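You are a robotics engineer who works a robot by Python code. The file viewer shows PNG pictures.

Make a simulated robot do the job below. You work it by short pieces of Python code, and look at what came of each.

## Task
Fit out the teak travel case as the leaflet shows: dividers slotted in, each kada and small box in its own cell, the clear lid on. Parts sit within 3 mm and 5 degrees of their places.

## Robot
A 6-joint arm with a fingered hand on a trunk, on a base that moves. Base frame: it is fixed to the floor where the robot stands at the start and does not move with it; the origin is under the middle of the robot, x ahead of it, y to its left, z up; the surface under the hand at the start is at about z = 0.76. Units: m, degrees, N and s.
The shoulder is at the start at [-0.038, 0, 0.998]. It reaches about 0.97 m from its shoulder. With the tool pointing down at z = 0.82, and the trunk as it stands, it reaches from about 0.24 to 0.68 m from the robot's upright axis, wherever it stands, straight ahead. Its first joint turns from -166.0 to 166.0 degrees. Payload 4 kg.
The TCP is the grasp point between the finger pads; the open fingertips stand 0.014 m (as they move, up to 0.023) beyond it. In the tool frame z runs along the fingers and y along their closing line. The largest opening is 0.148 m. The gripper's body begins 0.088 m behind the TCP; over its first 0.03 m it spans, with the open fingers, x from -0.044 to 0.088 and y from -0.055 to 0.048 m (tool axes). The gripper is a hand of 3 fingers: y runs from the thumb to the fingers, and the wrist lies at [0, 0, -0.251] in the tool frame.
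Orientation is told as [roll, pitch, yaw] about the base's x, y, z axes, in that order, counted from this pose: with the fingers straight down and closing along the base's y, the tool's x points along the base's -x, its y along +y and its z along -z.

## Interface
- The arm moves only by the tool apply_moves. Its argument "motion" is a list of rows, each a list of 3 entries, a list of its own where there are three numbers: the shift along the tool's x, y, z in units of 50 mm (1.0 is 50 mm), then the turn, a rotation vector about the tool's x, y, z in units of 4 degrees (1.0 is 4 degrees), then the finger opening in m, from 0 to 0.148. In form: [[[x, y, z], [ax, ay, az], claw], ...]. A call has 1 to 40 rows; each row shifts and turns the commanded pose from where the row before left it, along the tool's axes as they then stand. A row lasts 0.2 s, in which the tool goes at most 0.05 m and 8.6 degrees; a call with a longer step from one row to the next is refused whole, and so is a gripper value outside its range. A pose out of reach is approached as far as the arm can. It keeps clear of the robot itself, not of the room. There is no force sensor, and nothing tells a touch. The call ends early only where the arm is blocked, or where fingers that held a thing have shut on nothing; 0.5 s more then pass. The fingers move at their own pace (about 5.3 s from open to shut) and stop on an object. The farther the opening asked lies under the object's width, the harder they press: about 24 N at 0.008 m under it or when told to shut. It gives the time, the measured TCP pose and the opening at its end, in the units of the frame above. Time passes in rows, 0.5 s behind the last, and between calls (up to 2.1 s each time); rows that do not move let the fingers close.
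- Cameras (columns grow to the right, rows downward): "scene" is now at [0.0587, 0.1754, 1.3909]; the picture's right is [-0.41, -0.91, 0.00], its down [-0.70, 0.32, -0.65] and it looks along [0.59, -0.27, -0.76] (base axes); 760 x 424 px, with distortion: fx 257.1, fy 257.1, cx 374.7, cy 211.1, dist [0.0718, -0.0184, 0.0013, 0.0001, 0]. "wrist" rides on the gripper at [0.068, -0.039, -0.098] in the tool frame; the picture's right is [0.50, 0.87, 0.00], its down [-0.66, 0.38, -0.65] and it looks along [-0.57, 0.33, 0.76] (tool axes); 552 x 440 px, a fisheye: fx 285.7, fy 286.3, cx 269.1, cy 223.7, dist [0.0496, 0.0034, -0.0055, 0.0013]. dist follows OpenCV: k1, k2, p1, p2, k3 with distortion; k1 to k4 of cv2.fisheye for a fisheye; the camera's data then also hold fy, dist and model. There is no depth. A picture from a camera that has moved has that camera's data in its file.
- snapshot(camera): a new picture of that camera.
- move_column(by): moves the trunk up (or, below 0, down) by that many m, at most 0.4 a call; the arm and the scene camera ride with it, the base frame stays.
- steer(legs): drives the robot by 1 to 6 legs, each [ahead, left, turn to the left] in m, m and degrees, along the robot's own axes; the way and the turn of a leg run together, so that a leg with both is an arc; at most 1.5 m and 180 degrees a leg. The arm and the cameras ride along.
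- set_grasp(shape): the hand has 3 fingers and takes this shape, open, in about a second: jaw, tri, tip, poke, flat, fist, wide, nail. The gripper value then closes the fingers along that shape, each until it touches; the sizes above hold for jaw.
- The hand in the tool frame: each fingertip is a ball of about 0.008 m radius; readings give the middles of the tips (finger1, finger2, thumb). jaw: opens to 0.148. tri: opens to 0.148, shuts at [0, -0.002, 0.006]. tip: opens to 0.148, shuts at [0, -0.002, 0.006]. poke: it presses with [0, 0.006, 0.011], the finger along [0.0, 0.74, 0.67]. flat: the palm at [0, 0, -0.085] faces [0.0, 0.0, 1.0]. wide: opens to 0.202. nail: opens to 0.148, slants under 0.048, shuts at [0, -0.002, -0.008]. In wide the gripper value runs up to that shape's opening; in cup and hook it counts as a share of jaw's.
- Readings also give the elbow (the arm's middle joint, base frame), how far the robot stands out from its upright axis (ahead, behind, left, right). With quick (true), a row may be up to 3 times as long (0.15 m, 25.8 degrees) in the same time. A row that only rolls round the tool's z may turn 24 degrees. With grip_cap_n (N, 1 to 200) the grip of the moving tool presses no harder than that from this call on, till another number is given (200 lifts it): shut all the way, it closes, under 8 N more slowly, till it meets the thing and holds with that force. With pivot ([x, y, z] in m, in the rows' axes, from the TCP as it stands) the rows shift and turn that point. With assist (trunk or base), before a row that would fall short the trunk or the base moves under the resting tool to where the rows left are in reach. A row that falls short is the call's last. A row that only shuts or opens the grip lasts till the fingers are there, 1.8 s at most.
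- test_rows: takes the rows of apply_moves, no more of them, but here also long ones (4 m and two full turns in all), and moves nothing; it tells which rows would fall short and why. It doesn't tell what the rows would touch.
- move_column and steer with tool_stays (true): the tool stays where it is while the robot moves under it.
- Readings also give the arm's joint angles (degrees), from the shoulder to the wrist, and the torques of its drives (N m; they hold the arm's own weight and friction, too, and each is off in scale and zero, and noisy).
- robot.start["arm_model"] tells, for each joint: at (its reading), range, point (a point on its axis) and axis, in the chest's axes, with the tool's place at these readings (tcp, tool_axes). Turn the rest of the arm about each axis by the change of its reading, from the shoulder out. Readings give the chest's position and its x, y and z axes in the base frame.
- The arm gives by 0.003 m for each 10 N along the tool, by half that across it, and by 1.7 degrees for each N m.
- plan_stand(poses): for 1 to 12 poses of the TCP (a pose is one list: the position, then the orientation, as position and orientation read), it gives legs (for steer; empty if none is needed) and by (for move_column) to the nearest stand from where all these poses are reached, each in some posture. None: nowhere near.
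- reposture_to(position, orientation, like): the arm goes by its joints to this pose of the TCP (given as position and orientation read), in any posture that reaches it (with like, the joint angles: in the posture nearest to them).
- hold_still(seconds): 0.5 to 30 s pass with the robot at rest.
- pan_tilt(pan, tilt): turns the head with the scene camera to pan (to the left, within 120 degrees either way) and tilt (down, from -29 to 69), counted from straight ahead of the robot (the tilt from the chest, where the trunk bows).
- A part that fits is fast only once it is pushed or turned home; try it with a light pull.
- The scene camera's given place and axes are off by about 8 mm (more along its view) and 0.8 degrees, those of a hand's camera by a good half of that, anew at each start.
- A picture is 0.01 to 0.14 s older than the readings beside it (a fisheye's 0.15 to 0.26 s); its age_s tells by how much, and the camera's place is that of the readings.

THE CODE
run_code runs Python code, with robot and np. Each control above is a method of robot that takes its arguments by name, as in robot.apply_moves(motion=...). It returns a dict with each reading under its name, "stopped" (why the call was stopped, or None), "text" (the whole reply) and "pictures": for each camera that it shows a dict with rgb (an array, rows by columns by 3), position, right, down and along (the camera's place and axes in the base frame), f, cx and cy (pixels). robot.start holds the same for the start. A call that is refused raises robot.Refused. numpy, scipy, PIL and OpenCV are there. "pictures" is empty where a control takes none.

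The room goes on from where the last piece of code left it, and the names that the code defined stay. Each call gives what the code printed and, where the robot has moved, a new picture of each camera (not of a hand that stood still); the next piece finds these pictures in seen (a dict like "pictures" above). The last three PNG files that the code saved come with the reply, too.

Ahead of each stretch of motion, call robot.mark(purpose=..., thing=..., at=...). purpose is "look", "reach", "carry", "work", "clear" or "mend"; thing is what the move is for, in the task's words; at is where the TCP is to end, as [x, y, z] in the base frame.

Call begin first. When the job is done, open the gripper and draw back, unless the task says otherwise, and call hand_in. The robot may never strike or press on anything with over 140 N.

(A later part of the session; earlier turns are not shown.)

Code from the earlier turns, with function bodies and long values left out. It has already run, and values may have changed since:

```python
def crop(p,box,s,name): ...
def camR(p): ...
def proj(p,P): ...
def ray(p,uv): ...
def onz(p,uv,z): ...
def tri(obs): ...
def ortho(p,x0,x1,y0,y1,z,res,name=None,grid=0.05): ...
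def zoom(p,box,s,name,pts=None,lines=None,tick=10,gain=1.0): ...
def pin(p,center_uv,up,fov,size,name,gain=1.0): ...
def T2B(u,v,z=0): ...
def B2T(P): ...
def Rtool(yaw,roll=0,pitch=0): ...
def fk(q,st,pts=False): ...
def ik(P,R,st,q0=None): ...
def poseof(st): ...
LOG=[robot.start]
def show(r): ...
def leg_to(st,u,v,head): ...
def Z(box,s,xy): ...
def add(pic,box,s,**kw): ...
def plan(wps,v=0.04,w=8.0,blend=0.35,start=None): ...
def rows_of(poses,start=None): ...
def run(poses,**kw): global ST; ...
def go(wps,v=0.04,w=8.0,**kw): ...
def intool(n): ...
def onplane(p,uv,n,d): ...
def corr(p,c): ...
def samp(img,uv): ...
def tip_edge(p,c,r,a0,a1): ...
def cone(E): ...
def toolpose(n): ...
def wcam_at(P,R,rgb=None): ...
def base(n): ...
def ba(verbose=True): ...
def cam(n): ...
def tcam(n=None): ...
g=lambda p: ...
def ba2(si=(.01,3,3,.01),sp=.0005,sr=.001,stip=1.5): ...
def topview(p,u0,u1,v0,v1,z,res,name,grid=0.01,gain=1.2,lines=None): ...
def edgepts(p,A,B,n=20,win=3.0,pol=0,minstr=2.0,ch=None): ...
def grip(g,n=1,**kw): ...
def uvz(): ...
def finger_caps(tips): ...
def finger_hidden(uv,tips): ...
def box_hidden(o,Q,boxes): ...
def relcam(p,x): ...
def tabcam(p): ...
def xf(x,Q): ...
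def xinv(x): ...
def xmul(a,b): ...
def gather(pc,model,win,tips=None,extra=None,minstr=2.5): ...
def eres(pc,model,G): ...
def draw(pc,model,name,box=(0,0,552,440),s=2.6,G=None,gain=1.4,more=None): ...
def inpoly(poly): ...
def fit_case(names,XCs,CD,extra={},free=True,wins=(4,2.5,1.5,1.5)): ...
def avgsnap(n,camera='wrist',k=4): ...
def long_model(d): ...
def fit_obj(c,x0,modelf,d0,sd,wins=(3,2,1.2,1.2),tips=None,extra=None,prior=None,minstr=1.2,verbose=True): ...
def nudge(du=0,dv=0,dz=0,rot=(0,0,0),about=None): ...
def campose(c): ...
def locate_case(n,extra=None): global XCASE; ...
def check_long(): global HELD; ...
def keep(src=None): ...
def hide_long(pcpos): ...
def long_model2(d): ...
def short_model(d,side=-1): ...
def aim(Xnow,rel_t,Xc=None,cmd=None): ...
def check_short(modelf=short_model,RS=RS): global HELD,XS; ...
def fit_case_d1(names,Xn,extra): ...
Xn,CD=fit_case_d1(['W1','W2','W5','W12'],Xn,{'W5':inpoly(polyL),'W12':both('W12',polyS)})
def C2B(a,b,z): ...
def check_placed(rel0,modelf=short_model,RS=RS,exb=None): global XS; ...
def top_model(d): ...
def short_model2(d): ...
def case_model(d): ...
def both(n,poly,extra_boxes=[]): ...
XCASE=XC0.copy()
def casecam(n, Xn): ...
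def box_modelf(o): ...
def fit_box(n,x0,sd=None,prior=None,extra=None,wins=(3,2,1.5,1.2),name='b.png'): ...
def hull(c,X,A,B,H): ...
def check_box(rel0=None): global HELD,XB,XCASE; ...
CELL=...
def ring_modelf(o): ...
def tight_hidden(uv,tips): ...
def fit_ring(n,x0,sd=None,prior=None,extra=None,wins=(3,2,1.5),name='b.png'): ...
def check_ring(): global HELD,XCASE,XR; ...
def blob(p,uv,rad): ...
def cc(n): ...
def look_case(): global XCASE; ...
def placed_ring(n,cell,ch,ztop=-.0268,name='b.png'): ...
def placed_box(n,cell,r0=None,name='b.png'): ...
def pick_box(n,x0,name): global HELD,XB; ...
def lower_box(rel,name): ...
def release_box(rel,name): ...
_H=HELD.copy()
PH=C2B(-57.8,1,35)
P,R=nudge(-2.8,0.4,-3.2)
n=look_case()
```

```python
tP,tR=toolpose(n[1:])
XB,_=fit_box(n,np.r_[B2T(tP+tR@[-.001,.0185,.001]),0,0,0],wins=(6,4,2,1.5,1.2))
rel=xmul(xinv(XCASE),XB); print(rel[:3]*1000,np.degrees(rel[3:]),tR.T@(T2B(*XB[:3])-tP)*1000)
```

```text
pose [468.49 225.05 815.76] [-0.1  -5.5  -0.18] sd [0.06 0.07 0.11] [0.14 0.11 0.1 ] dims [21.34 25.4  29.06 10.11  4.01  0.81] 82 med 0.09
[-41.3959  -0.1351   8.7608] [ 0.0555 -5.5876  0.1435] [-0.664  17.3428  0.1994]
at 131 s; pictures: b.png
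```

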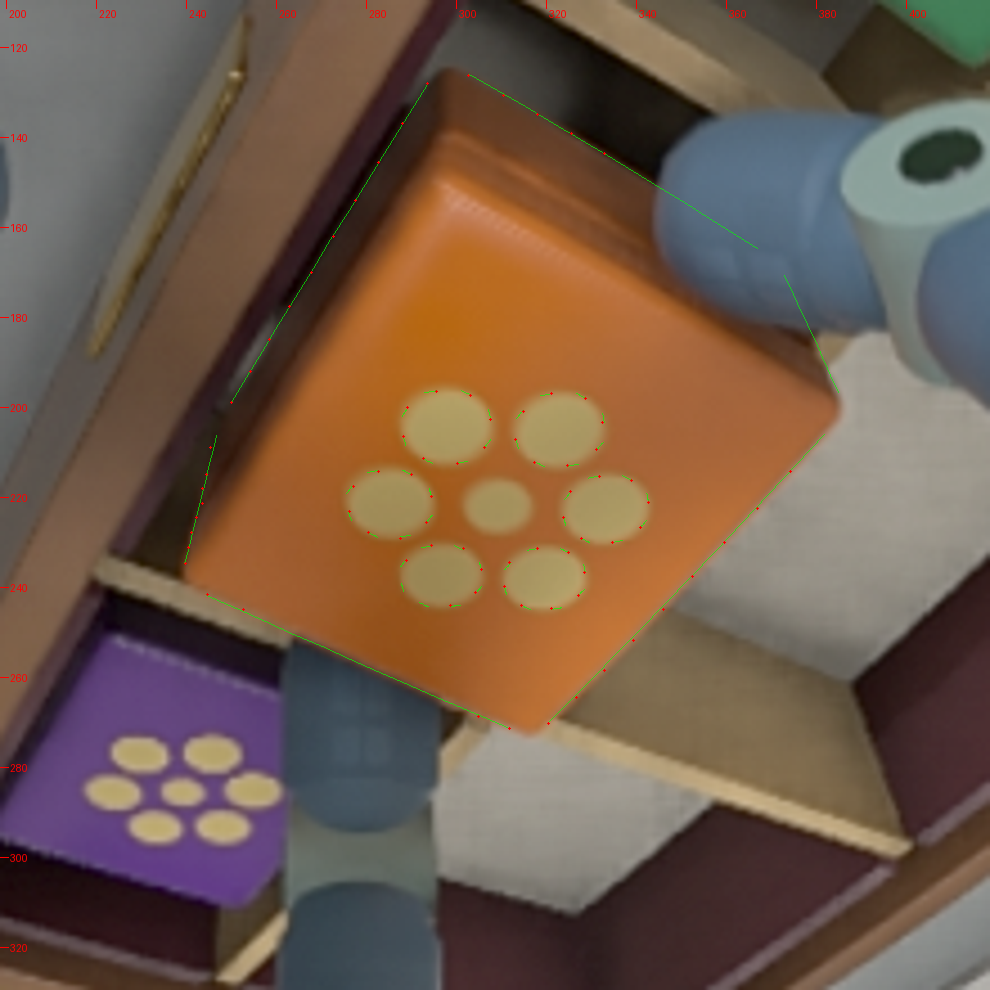

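```python
P,R=nudge(-1.5,0,3.0)
robot.mark(purpose='clear',thing='orange box',at=P.tolist())
run([(P,R,0.069),(P,R,0.073)])
n=look_case(); XO=placed_box(n,CELL['orange'])
```

```text
t 131.9 stop None uvz [0.4483 0.2261 0.8191] ori [0.2, 0.1, -108.9] gap 0.0725 err mm [-1.3 -0.3 -1.4] deg [ 0.03 -0.22 -0.2 ]
  q [11.3, 3.3, 0.0, 136.1, 4.6, 29.3, -13.8] tq [0.74, -11.42, 0.7, -5.08, 0.08, -0.09, 0.06] tips [[0.0374, 0.0221, 0.0049], [-0.0377, 0.022, 0.006], [0.0003, -0.0437, 0.0057]]
kept 51
W51 [509.2 225.8 807.7] [-0.28  0.23 -0.41] 174 med 0.13
 tcp [-60.3  -0.2  10.8] tips [[-37.2, 36.6, 6.3], [-39.2, -38.5, 4.8], [-103.9, 1.2, 4.8]]
box off centre mm [ 2.73 -0.68] yaw -1.12 64 med 0.098851195517147
at 132 s; pictures: scene, wrist, a.png, b.png
```

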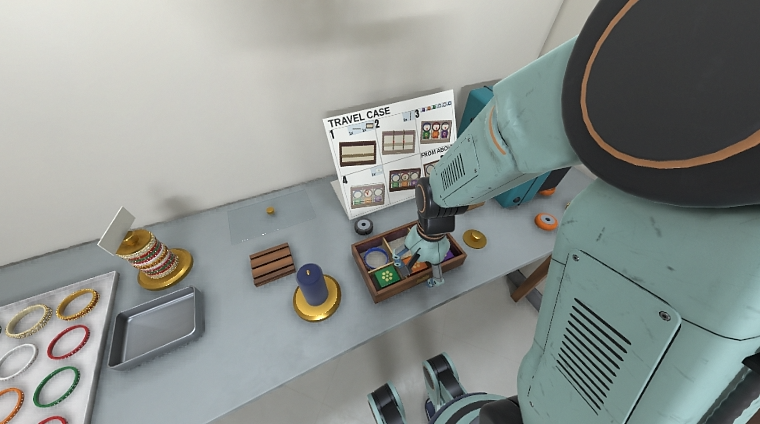

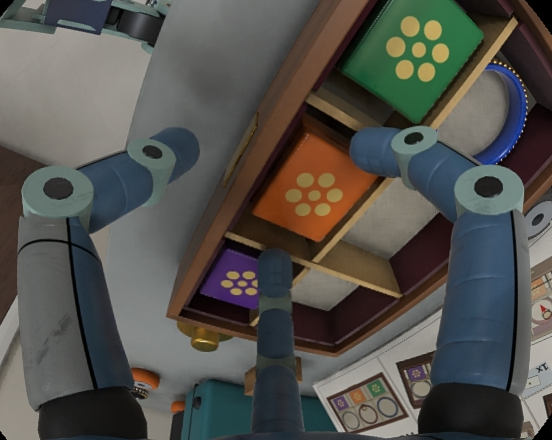

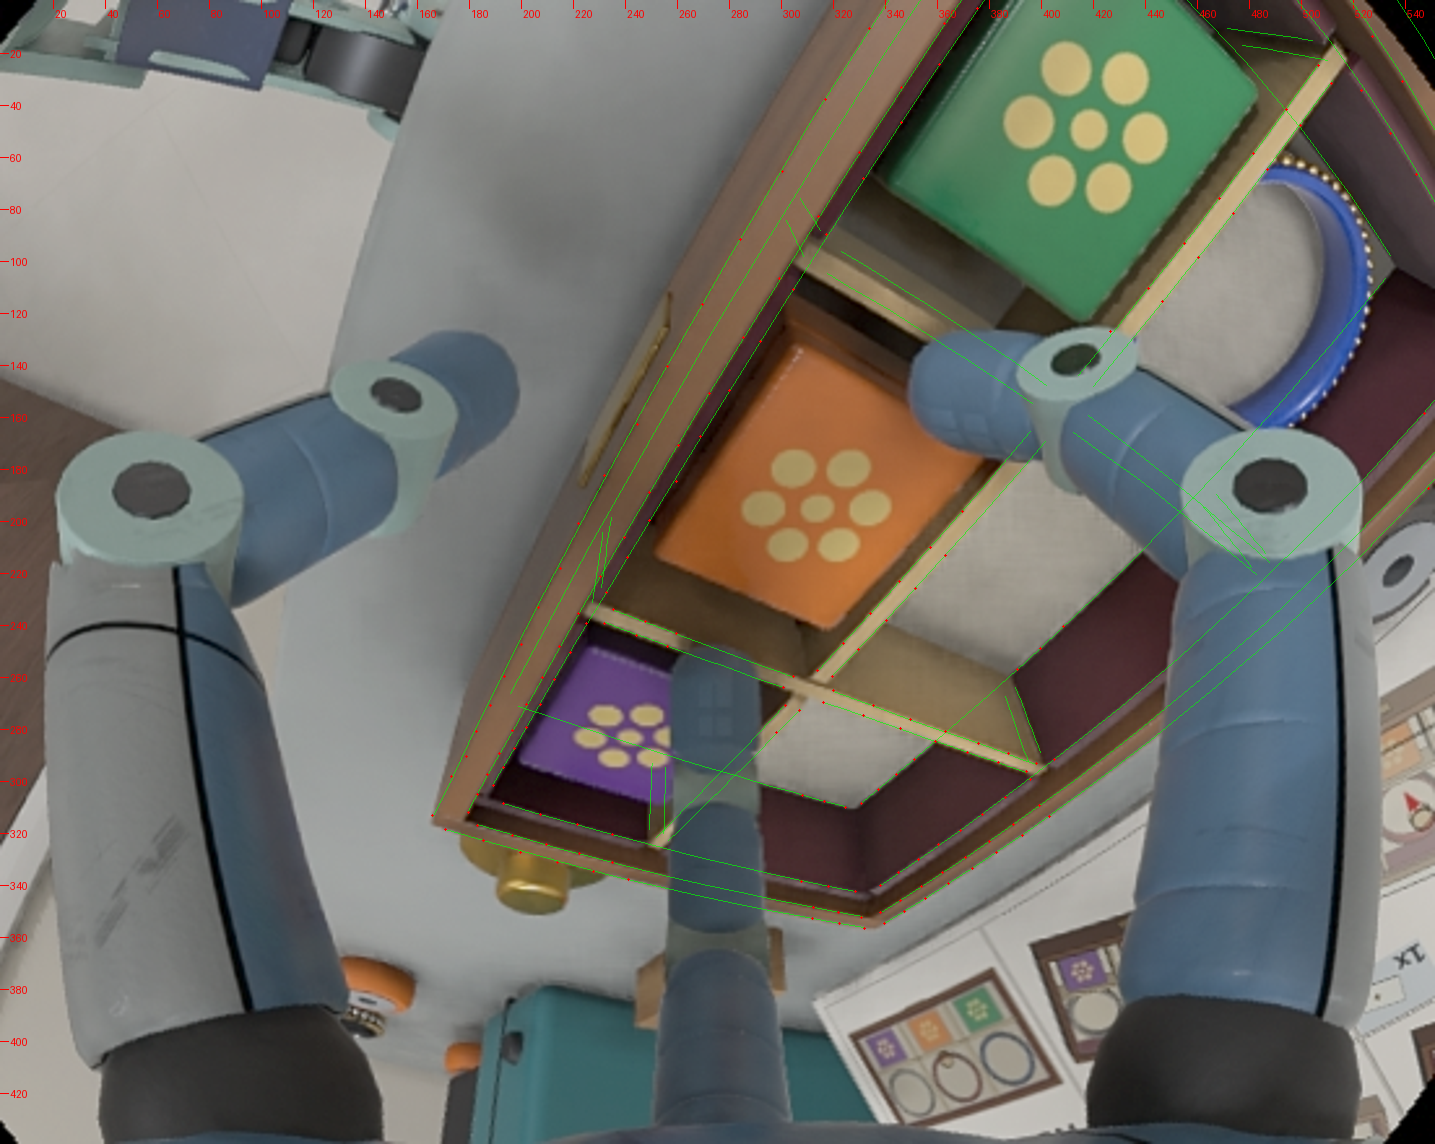

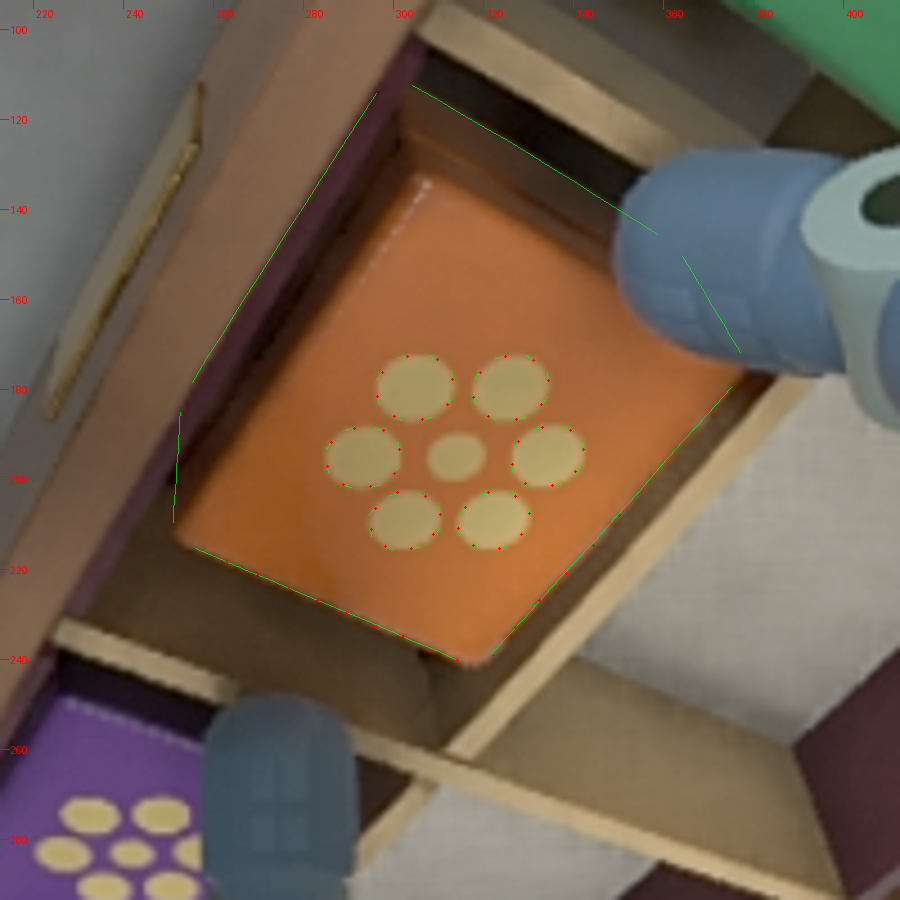

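```python
XG=placed_box(n,CELL['green'],name='a.png'); XP=placed_box(n,CELL['purple'],name='b.png')
print(CD)
c=tabcam(cam(n))
Xf,_=fit_box(n,xmul(XCASE,XO),wins=(1.5,1.2),prior=np.r_[1,1,1,.002,.002,1],extra=lambda Q,uv:Q[:,2]<-.002,name='c.png'); r=xmul(xinv(XCASE),Xf); print(r[:3]*1000,np.degrees(r[3:]))
for l in LOG[-22:]: print(l['time_s'],B2T(np.array(l['position'])).round(4),l['joint torques'],l['finger_gap'])
```

```text
box off centre mm [ 1.23 -1.21] yaw 0.45 69 med 0.1434883429707119
box off centre mm [0.8  0.79] yaw -0.35 45 med 0.15370448694528413
[ 0.0771  0.131   0.0077  0.0042  0.0065  0.0408 -0.0133  0.0403  0.0048]
pose [471.63 225.34 796.13] [-0.35  0.21 -1.53] sd [0.12 0.13 0.23] [0.13 0.11 0.15] dims [21.34 25.4  29.06 10.11  4.01  0.81] 66 med 0.1
[-37.5704  -0.6813 -11.7164] [-0.0692 -0.0163 -1.1147]
83.6 [0.4964 0.6652 0.8043] [-2.39, -20.16, 0.59, -6.23, 0.08, -0.23, 0.02] 0.0119
86.3 [0.4986 0.6666 0.7749] [-1.57, -19.98, 0.79, -6.19, 0.24, -0.25, -0.02] 0.027
87.6 [0.499  0.6666 0.788 ] [-1.62, -18.3, 0.54, -5.63, 0.33, 0.05, -0.04] 0.032
90.8 [0.4985 0.6665 0.7752] [-2.02, -20.68, 0.49, -6.52, 0.15, -0.17, 0.02] 0.0644
92.1 [0.5    0.6661 0.7894] [-2.25, -19.26, 0.37, -7.24, 0.2, -0.13, 0.06] 0.0644
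96.4 [0.5368 0.3071 0.8309] [0.49, -14.32, 0.65, -6.03, 0.14, -0.27, 0.07] 0.0646
97.5 [0.5377 0.304  0.8179] [0.4, -15.15, 0.26, -5.77, 0.14, -0.21, 0.01] 0.0646
98.5 [0.5376 0.304  0.8181] [0.53, -14.91, 0.55, -5.98, 0.14, -0.11, 0.03] 0.08
101.1 [0.5246 0.2901 0.8125] [0.58, -12.81, 0.45, -4.74, 0.24, -0.07, -0.01] 0.0786
101.7 [0.523  0.2904 0.8112] [0.35, -12.14, 0.48, -4.0, 0.32, 0.05, -0.02] 0.0791
105.8 [0.471  0.7904 0.8295] [-2.55, -22.94, 0.57, -7.21, 0.1, -0.27, -0.05] 0.0728
108.7 [0.4698 0.7895 0.7914] [-2.7, -22.59, 0.59, -7.03, 0.14, -0.18, 0.02] 0.0565
110.0 [0.4687 0.79   0.8049] [-2.62, -22.62, 0.76, -7.74, 0.13, -0.11, -0.02] 0.0567
114.9 [0.4484 0.1442 0.8377] [0.87, -12.13, 0.67, -5.44, 0.08, -0.18, 0.06] 0.0558
117.2 [0.4489 0.1462 0.8173] [1.31, -12.47, 0.66, -5.68, 0.08, -0.13, 0.04] 0.0658
119.8 [ 0.4388 -0.1077  0.8341] [2.35, -19.22, 0.58, -6.4, 0.05, -0.21, 0.04] 0.0735
123.0 [ 0.4382 -0.1131  0.7887] [3.0, -19.23, 0.31, -5.78, 0.19, -0.24, -0.01] 0.0558
124.3 [ 0.4382 -0.1107  0.8021] [3.19, -18.66, 0.52, -6.7, 0.14, -0.09, 0.07] 0.0552
127.8 [0.4501 0.2263 0.8385] [0.94, -10.33, 0.19, -6.13, 0.23, -0.12, -0.04] 0.0548
129.3 [0.454  0.2257 0.8198] [0.97, -12.13, 0.43, -5.08, 0.19, -0.24, -0.02] 0.0555
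130.8 [0.4518 0.226  0.8152] [1.2, -11.47, 0.64, -5.3, 0.16, -0.1, 0.02] 0.0672
131.9 [0.4483 0.2261 0.8191] [0.74, -11.42, 0.7, -5.08, 0.08, -0.09, 0.06] 0.0725
at 132 s; pictures: a.png, b.png, c.png
```

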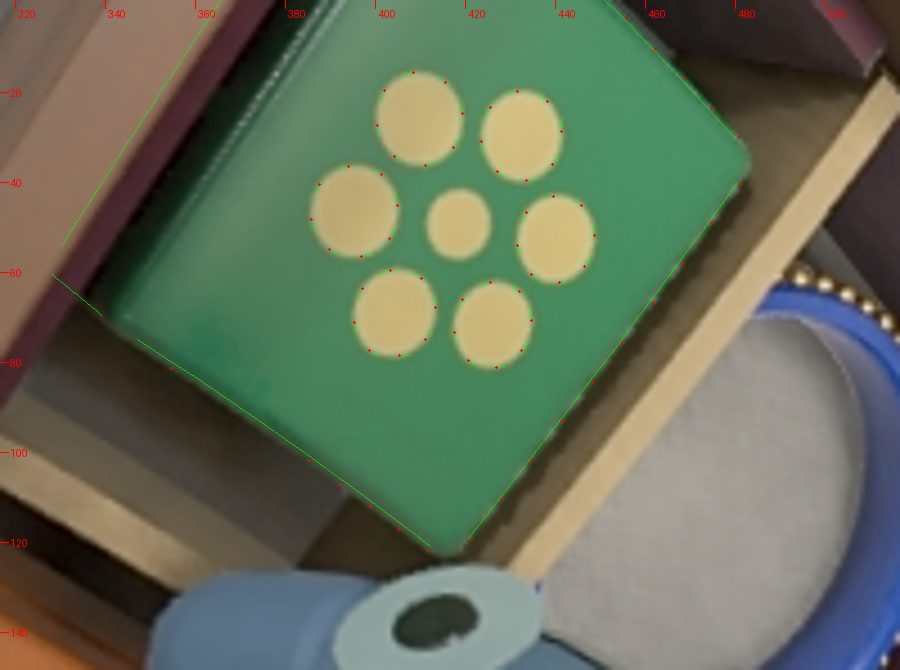

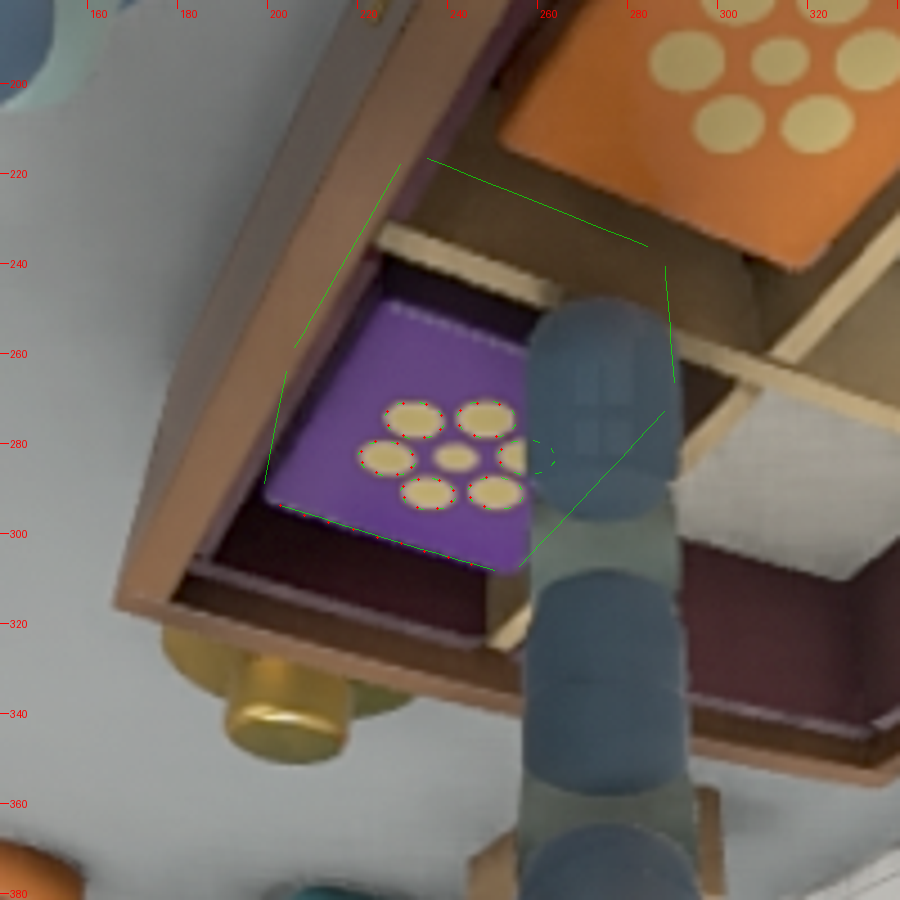

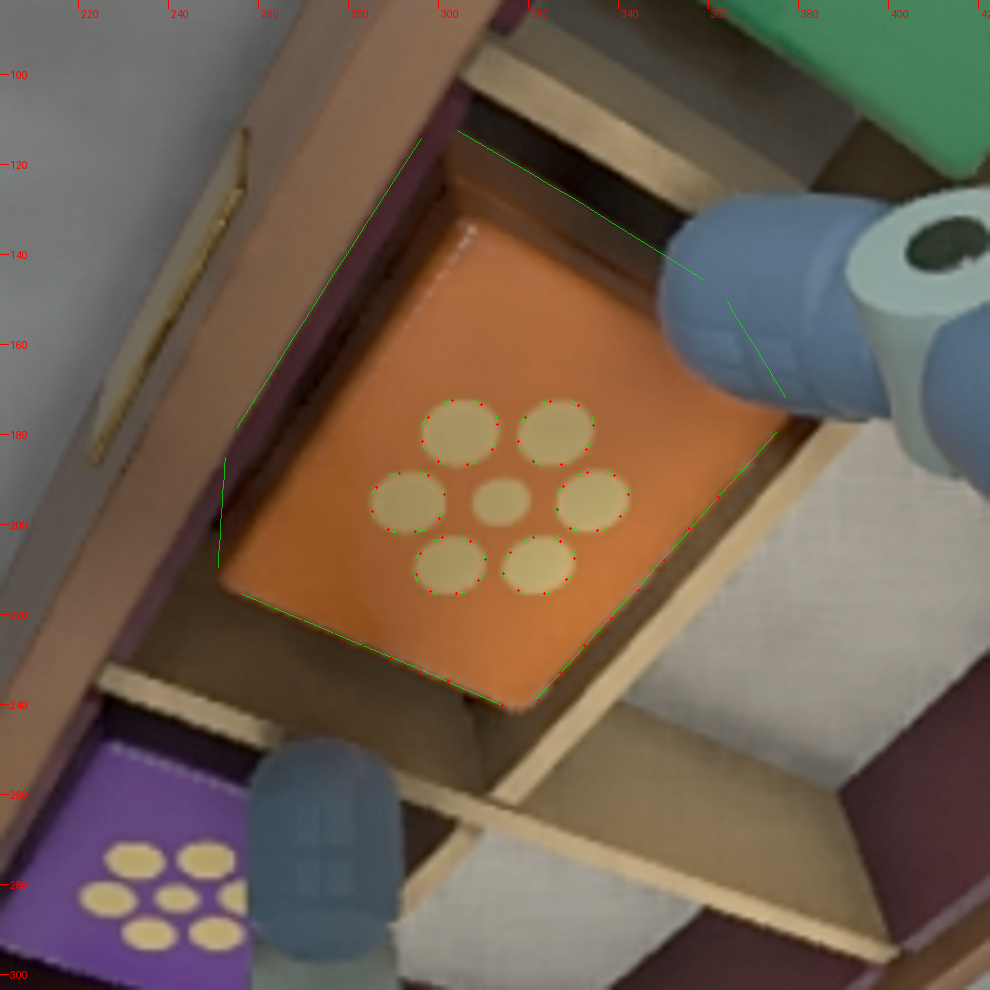

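```python
Pn,Rn=nudge(-1.5,40.6,-6.3,(0,0,1.5))
robot.mark(purpose='mend',thing='orange box',at=Pn.tolist())
go([(*nudge(0,4,5),None,0.006),(*nudge(-1.5,39,5,(0,0,1.5)),0.078,0.02),(Pn,Rn,0.078,0.005)])
n=look_case(); XG=placed_box(n,CELL['green'],name='c.png'); XO=placed_box(n,CELL['orange'],r0=np.r_[XO[:2],XO[5]])
```

```text
t 133.8 stop None uvz [0.4484 0.2689 0.8137] ori [-0.2, -0.1, -107.4] gap 0.0777 err mm [ 0.3  1.9 -0.5] deg [-0.04  0.22 -0.2 ]
  q [3.5, 3.3, 0.0, 137.4, 1.2, 28.2, -4.8] tq [0.62, -11.75, 0.73, -5.32, 0.19, -0.17, 0.02] tips [[0.0402, 0.0225, 0.0052], [-0.0398, 0.0237, 0.0053], [0.0004, -0.0469, 0.0055]]
kept 52
W52 [511.3 225.4 806.6] [-0.11  0.03 -0.22] 234 med 0.11
 tcp [-63.1  42.7   6.8] tips [[-40.5, 82.8, 1.5], [-39.5, 2.8, 1.4], [-110.0, 43.2, 1.4]]
box off centre mm [ 1.28 -0.25] yaw 0.32 42 med 0.21419226767214122
box off centre mm [2.79 0.26] yaw -0.52 34 med 0.13459223215399813
at 134 s; pictures: scene, wrist, a.png, c.png, b.png
```

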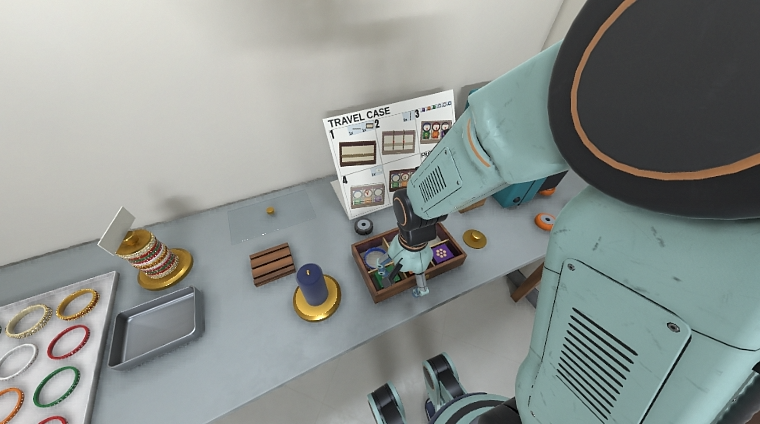

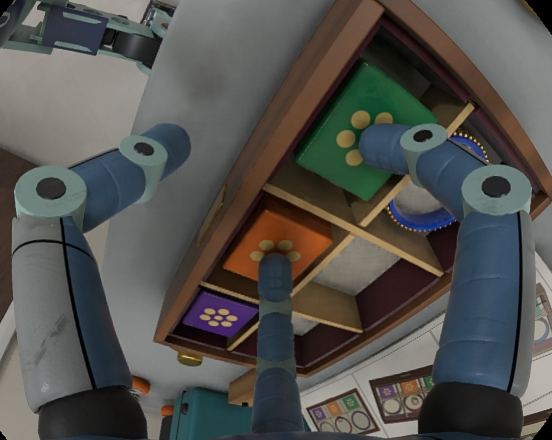

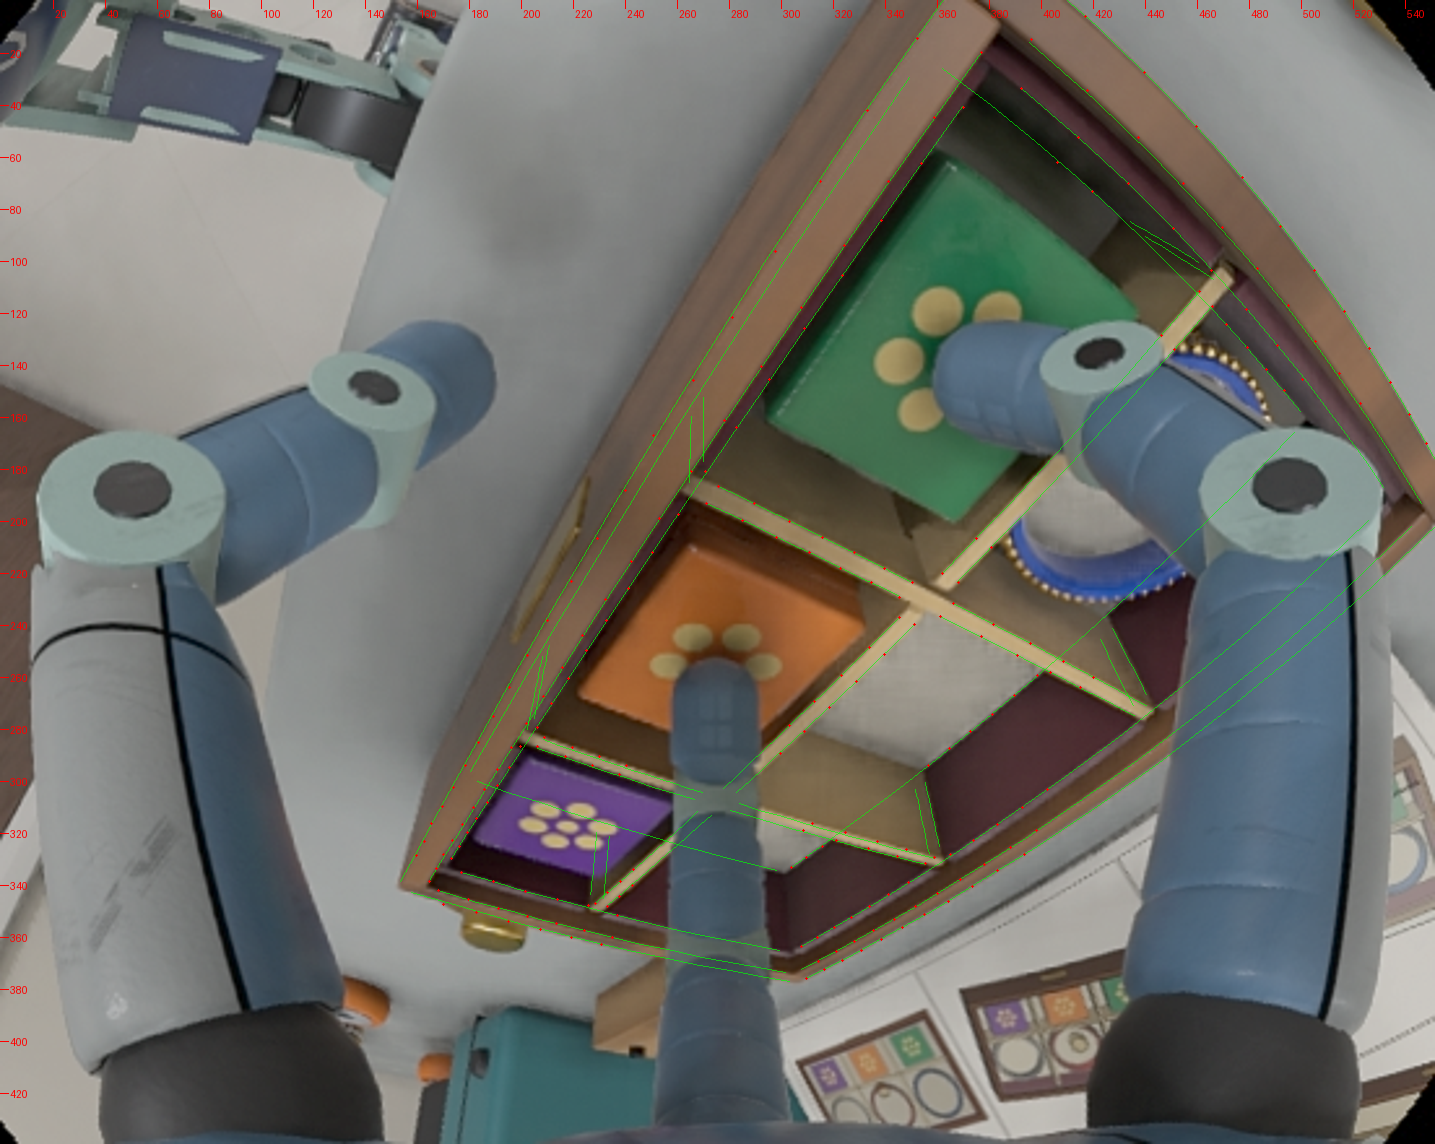

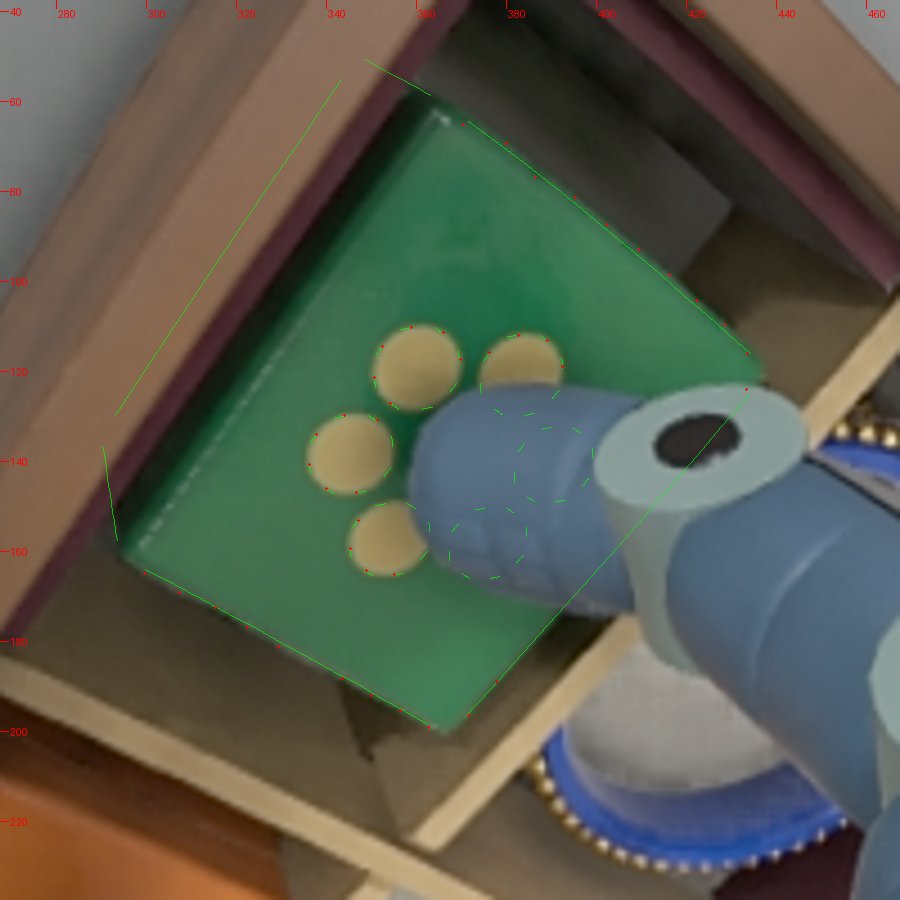

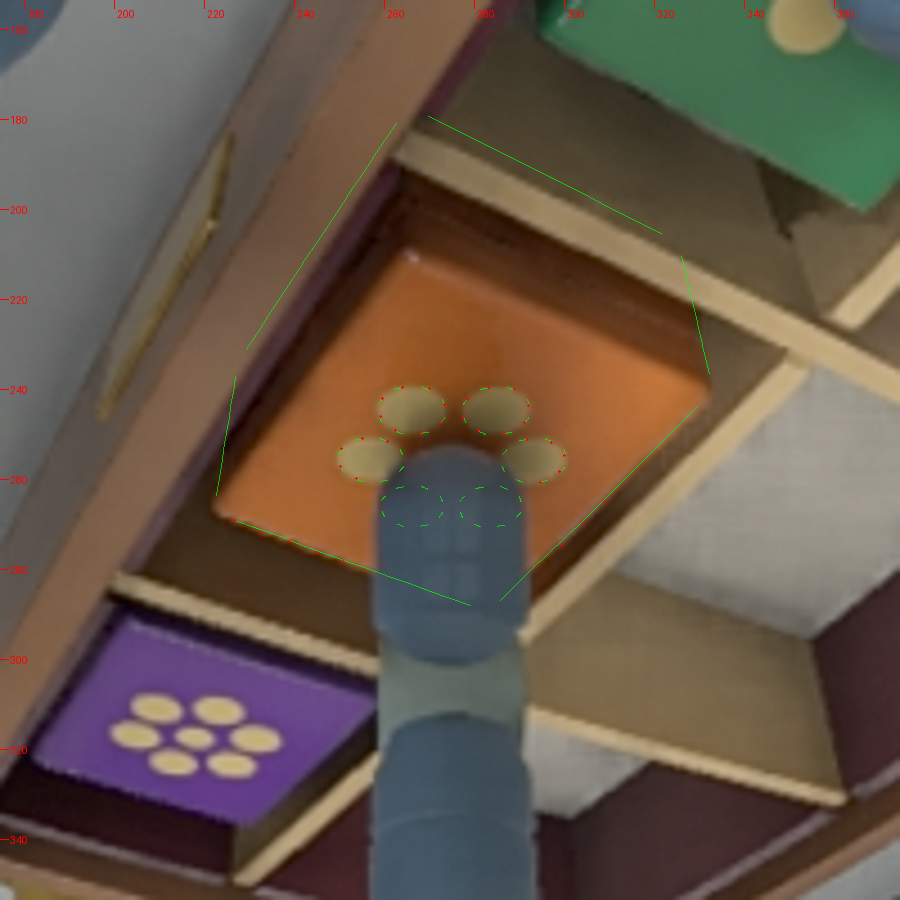

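```python
run([(*nudge(0,0,-2.8),0.078),(*nudge(-0.8,0,-3.0),0.078),(*nudge(-2.2,0,-3.0),0.078)])
n=look_case(); XG=placed_box(n,CELL['green'],name='c.png'); XO=placed_box(n,CELL['orange'])
```

```text
t 134.7 stop None uvz [0.4458 0.2666 0.8131] ori [0.5, 0.0, -107.2] gap 0.0781 err mm [-0.1 -0.4  1.9] deg [-0.15 -0.48  0.  ]
  q [3.8, 3.0, 0.0, 138.1, 1.6, 27.2, -5.5] tq [1.13, -8.8, 0.38, -2.48, 0.11, 0.32, 0.0] tips [[0.0415, 0.024, 0.0064], [-0.0397, 0.0246, 0.0062], [0.0004, -0.0469, 0.0055]]
kept 53
W53 [510.  224.8 807.9] [-0.03 -0.25 -0.17] 228 med 0.12
 tcp [-63.9  42.2   5.6] tips [[-39.8, 83.7, -0.7], [-39.3, 2.5, -0.6], [-110.8, 42.7, -0.1]]
box off centre mm [ 1.09 -0.16] yaw 0.68 44 med 0.2529047146918856
box off centre mm [2.51 0.17] yaw -0.98 34 med 0.11352303426308562
at 135 s; pictures: scene, wrist, a.png, c.png, b.png
```

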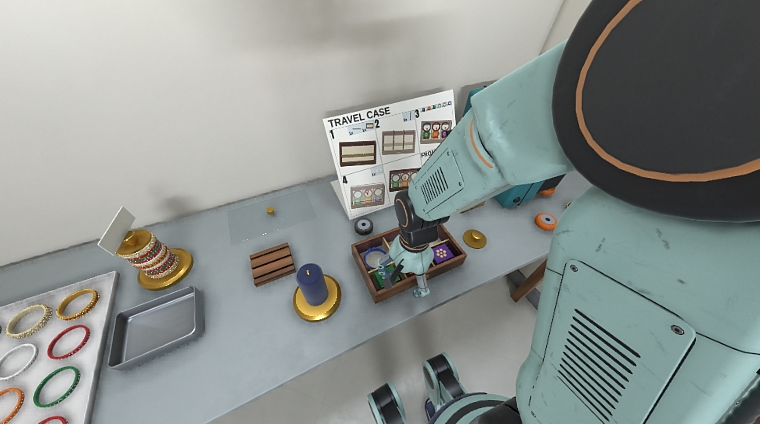

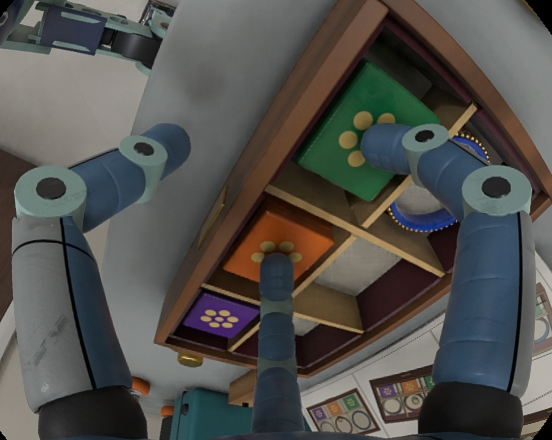

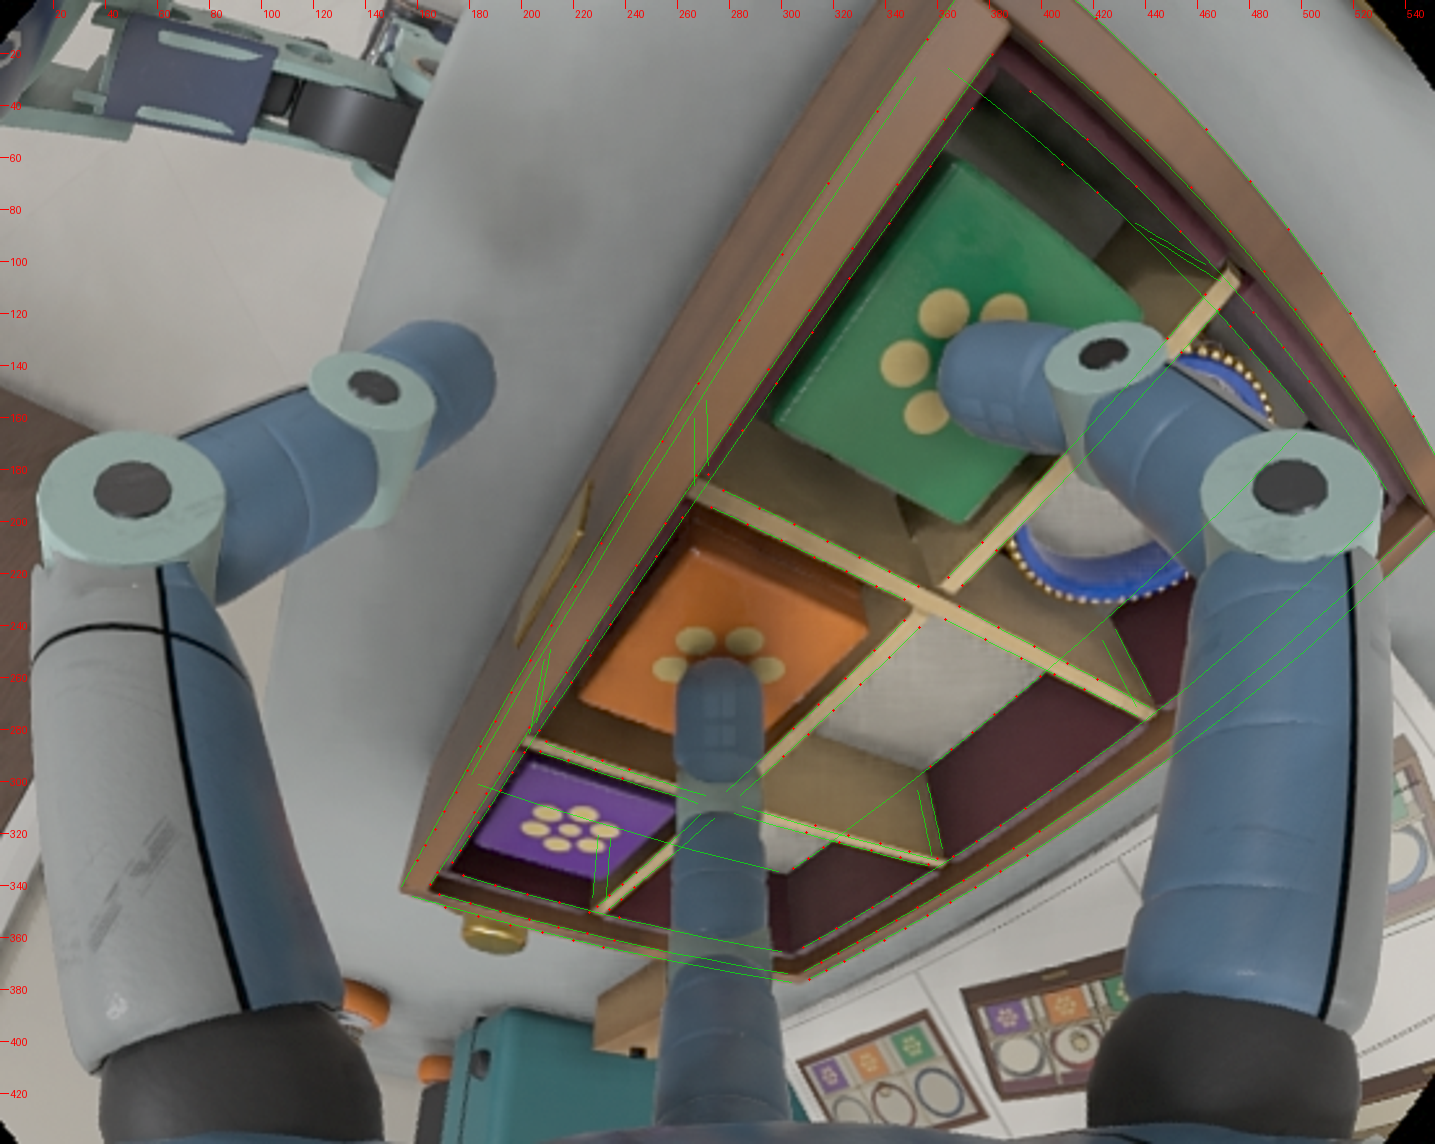

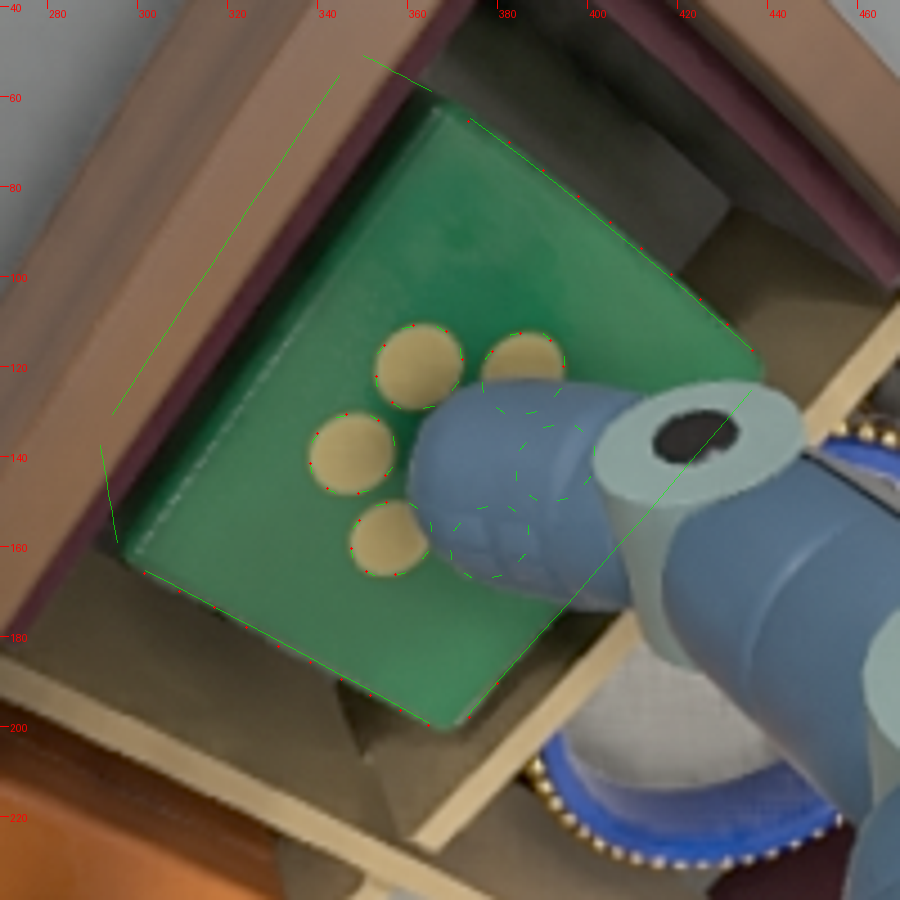

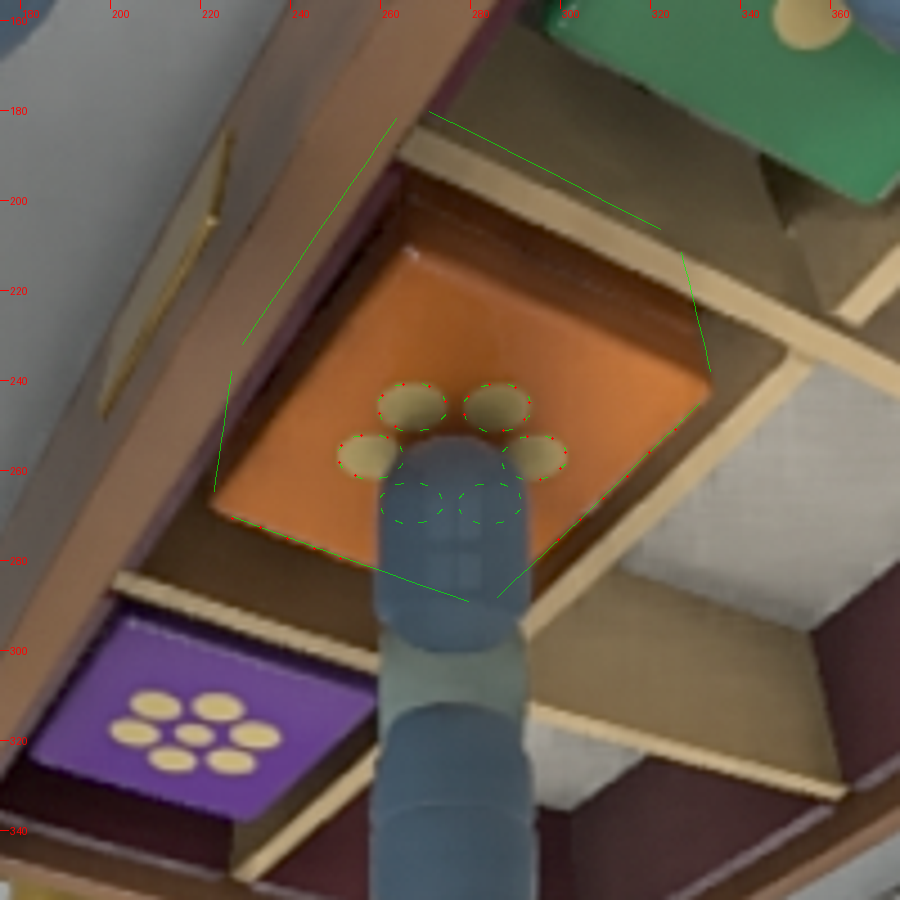

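```python
run([(*nudge(-1.0,0,0.2),0.078),(*nudge(-2.0,0,0.4),0.078)])
n=look_case(); XG=placed_box(n,CELL['green'],name='c.png'); XO=placed_box(n,CELL['orange'])
```

```text
t 135.6 stop None uvz [0.4443 0.2668 0.8132] ori [0.5, 0.1, -107.2] gap 0.0784 err mm [ 0.4 -0.3  1.6] deg [-0.05 -0.51 -0.  ]
  q [3.9, 2.7, 0.0, 138.5, 1.7, 27.0, -5.7] tq [1.05, -9.02, 0.56, -3.04, 0.05, 0.42, -0.02] tips [[0.0415, 0.024, 0.0064], [-0.0409, 0.0229, 0.006], [0.0004, -0.0469, 0.0055]]
kept 54
W54 [510.6 225.  807. ] [ 0.02  0.04 -0.23] 228 med 0.12
 tcp [-66.4  41.6   5.6] tips [[-42.3, 83.1, -0.5], [-43.5, 0.7, -0.2], [-113.3, 42.1, -0.3]]
box off centre mm [ 0.01 -0.28] yaw 0.77 40 med 0.3184516905108795
box off centre mm [ 1.51 -0.63] yaw -1.39 36 med 0.17984831518592495
at 136 s; pictures: scene, wrist, a.png, c.png, b.png
```

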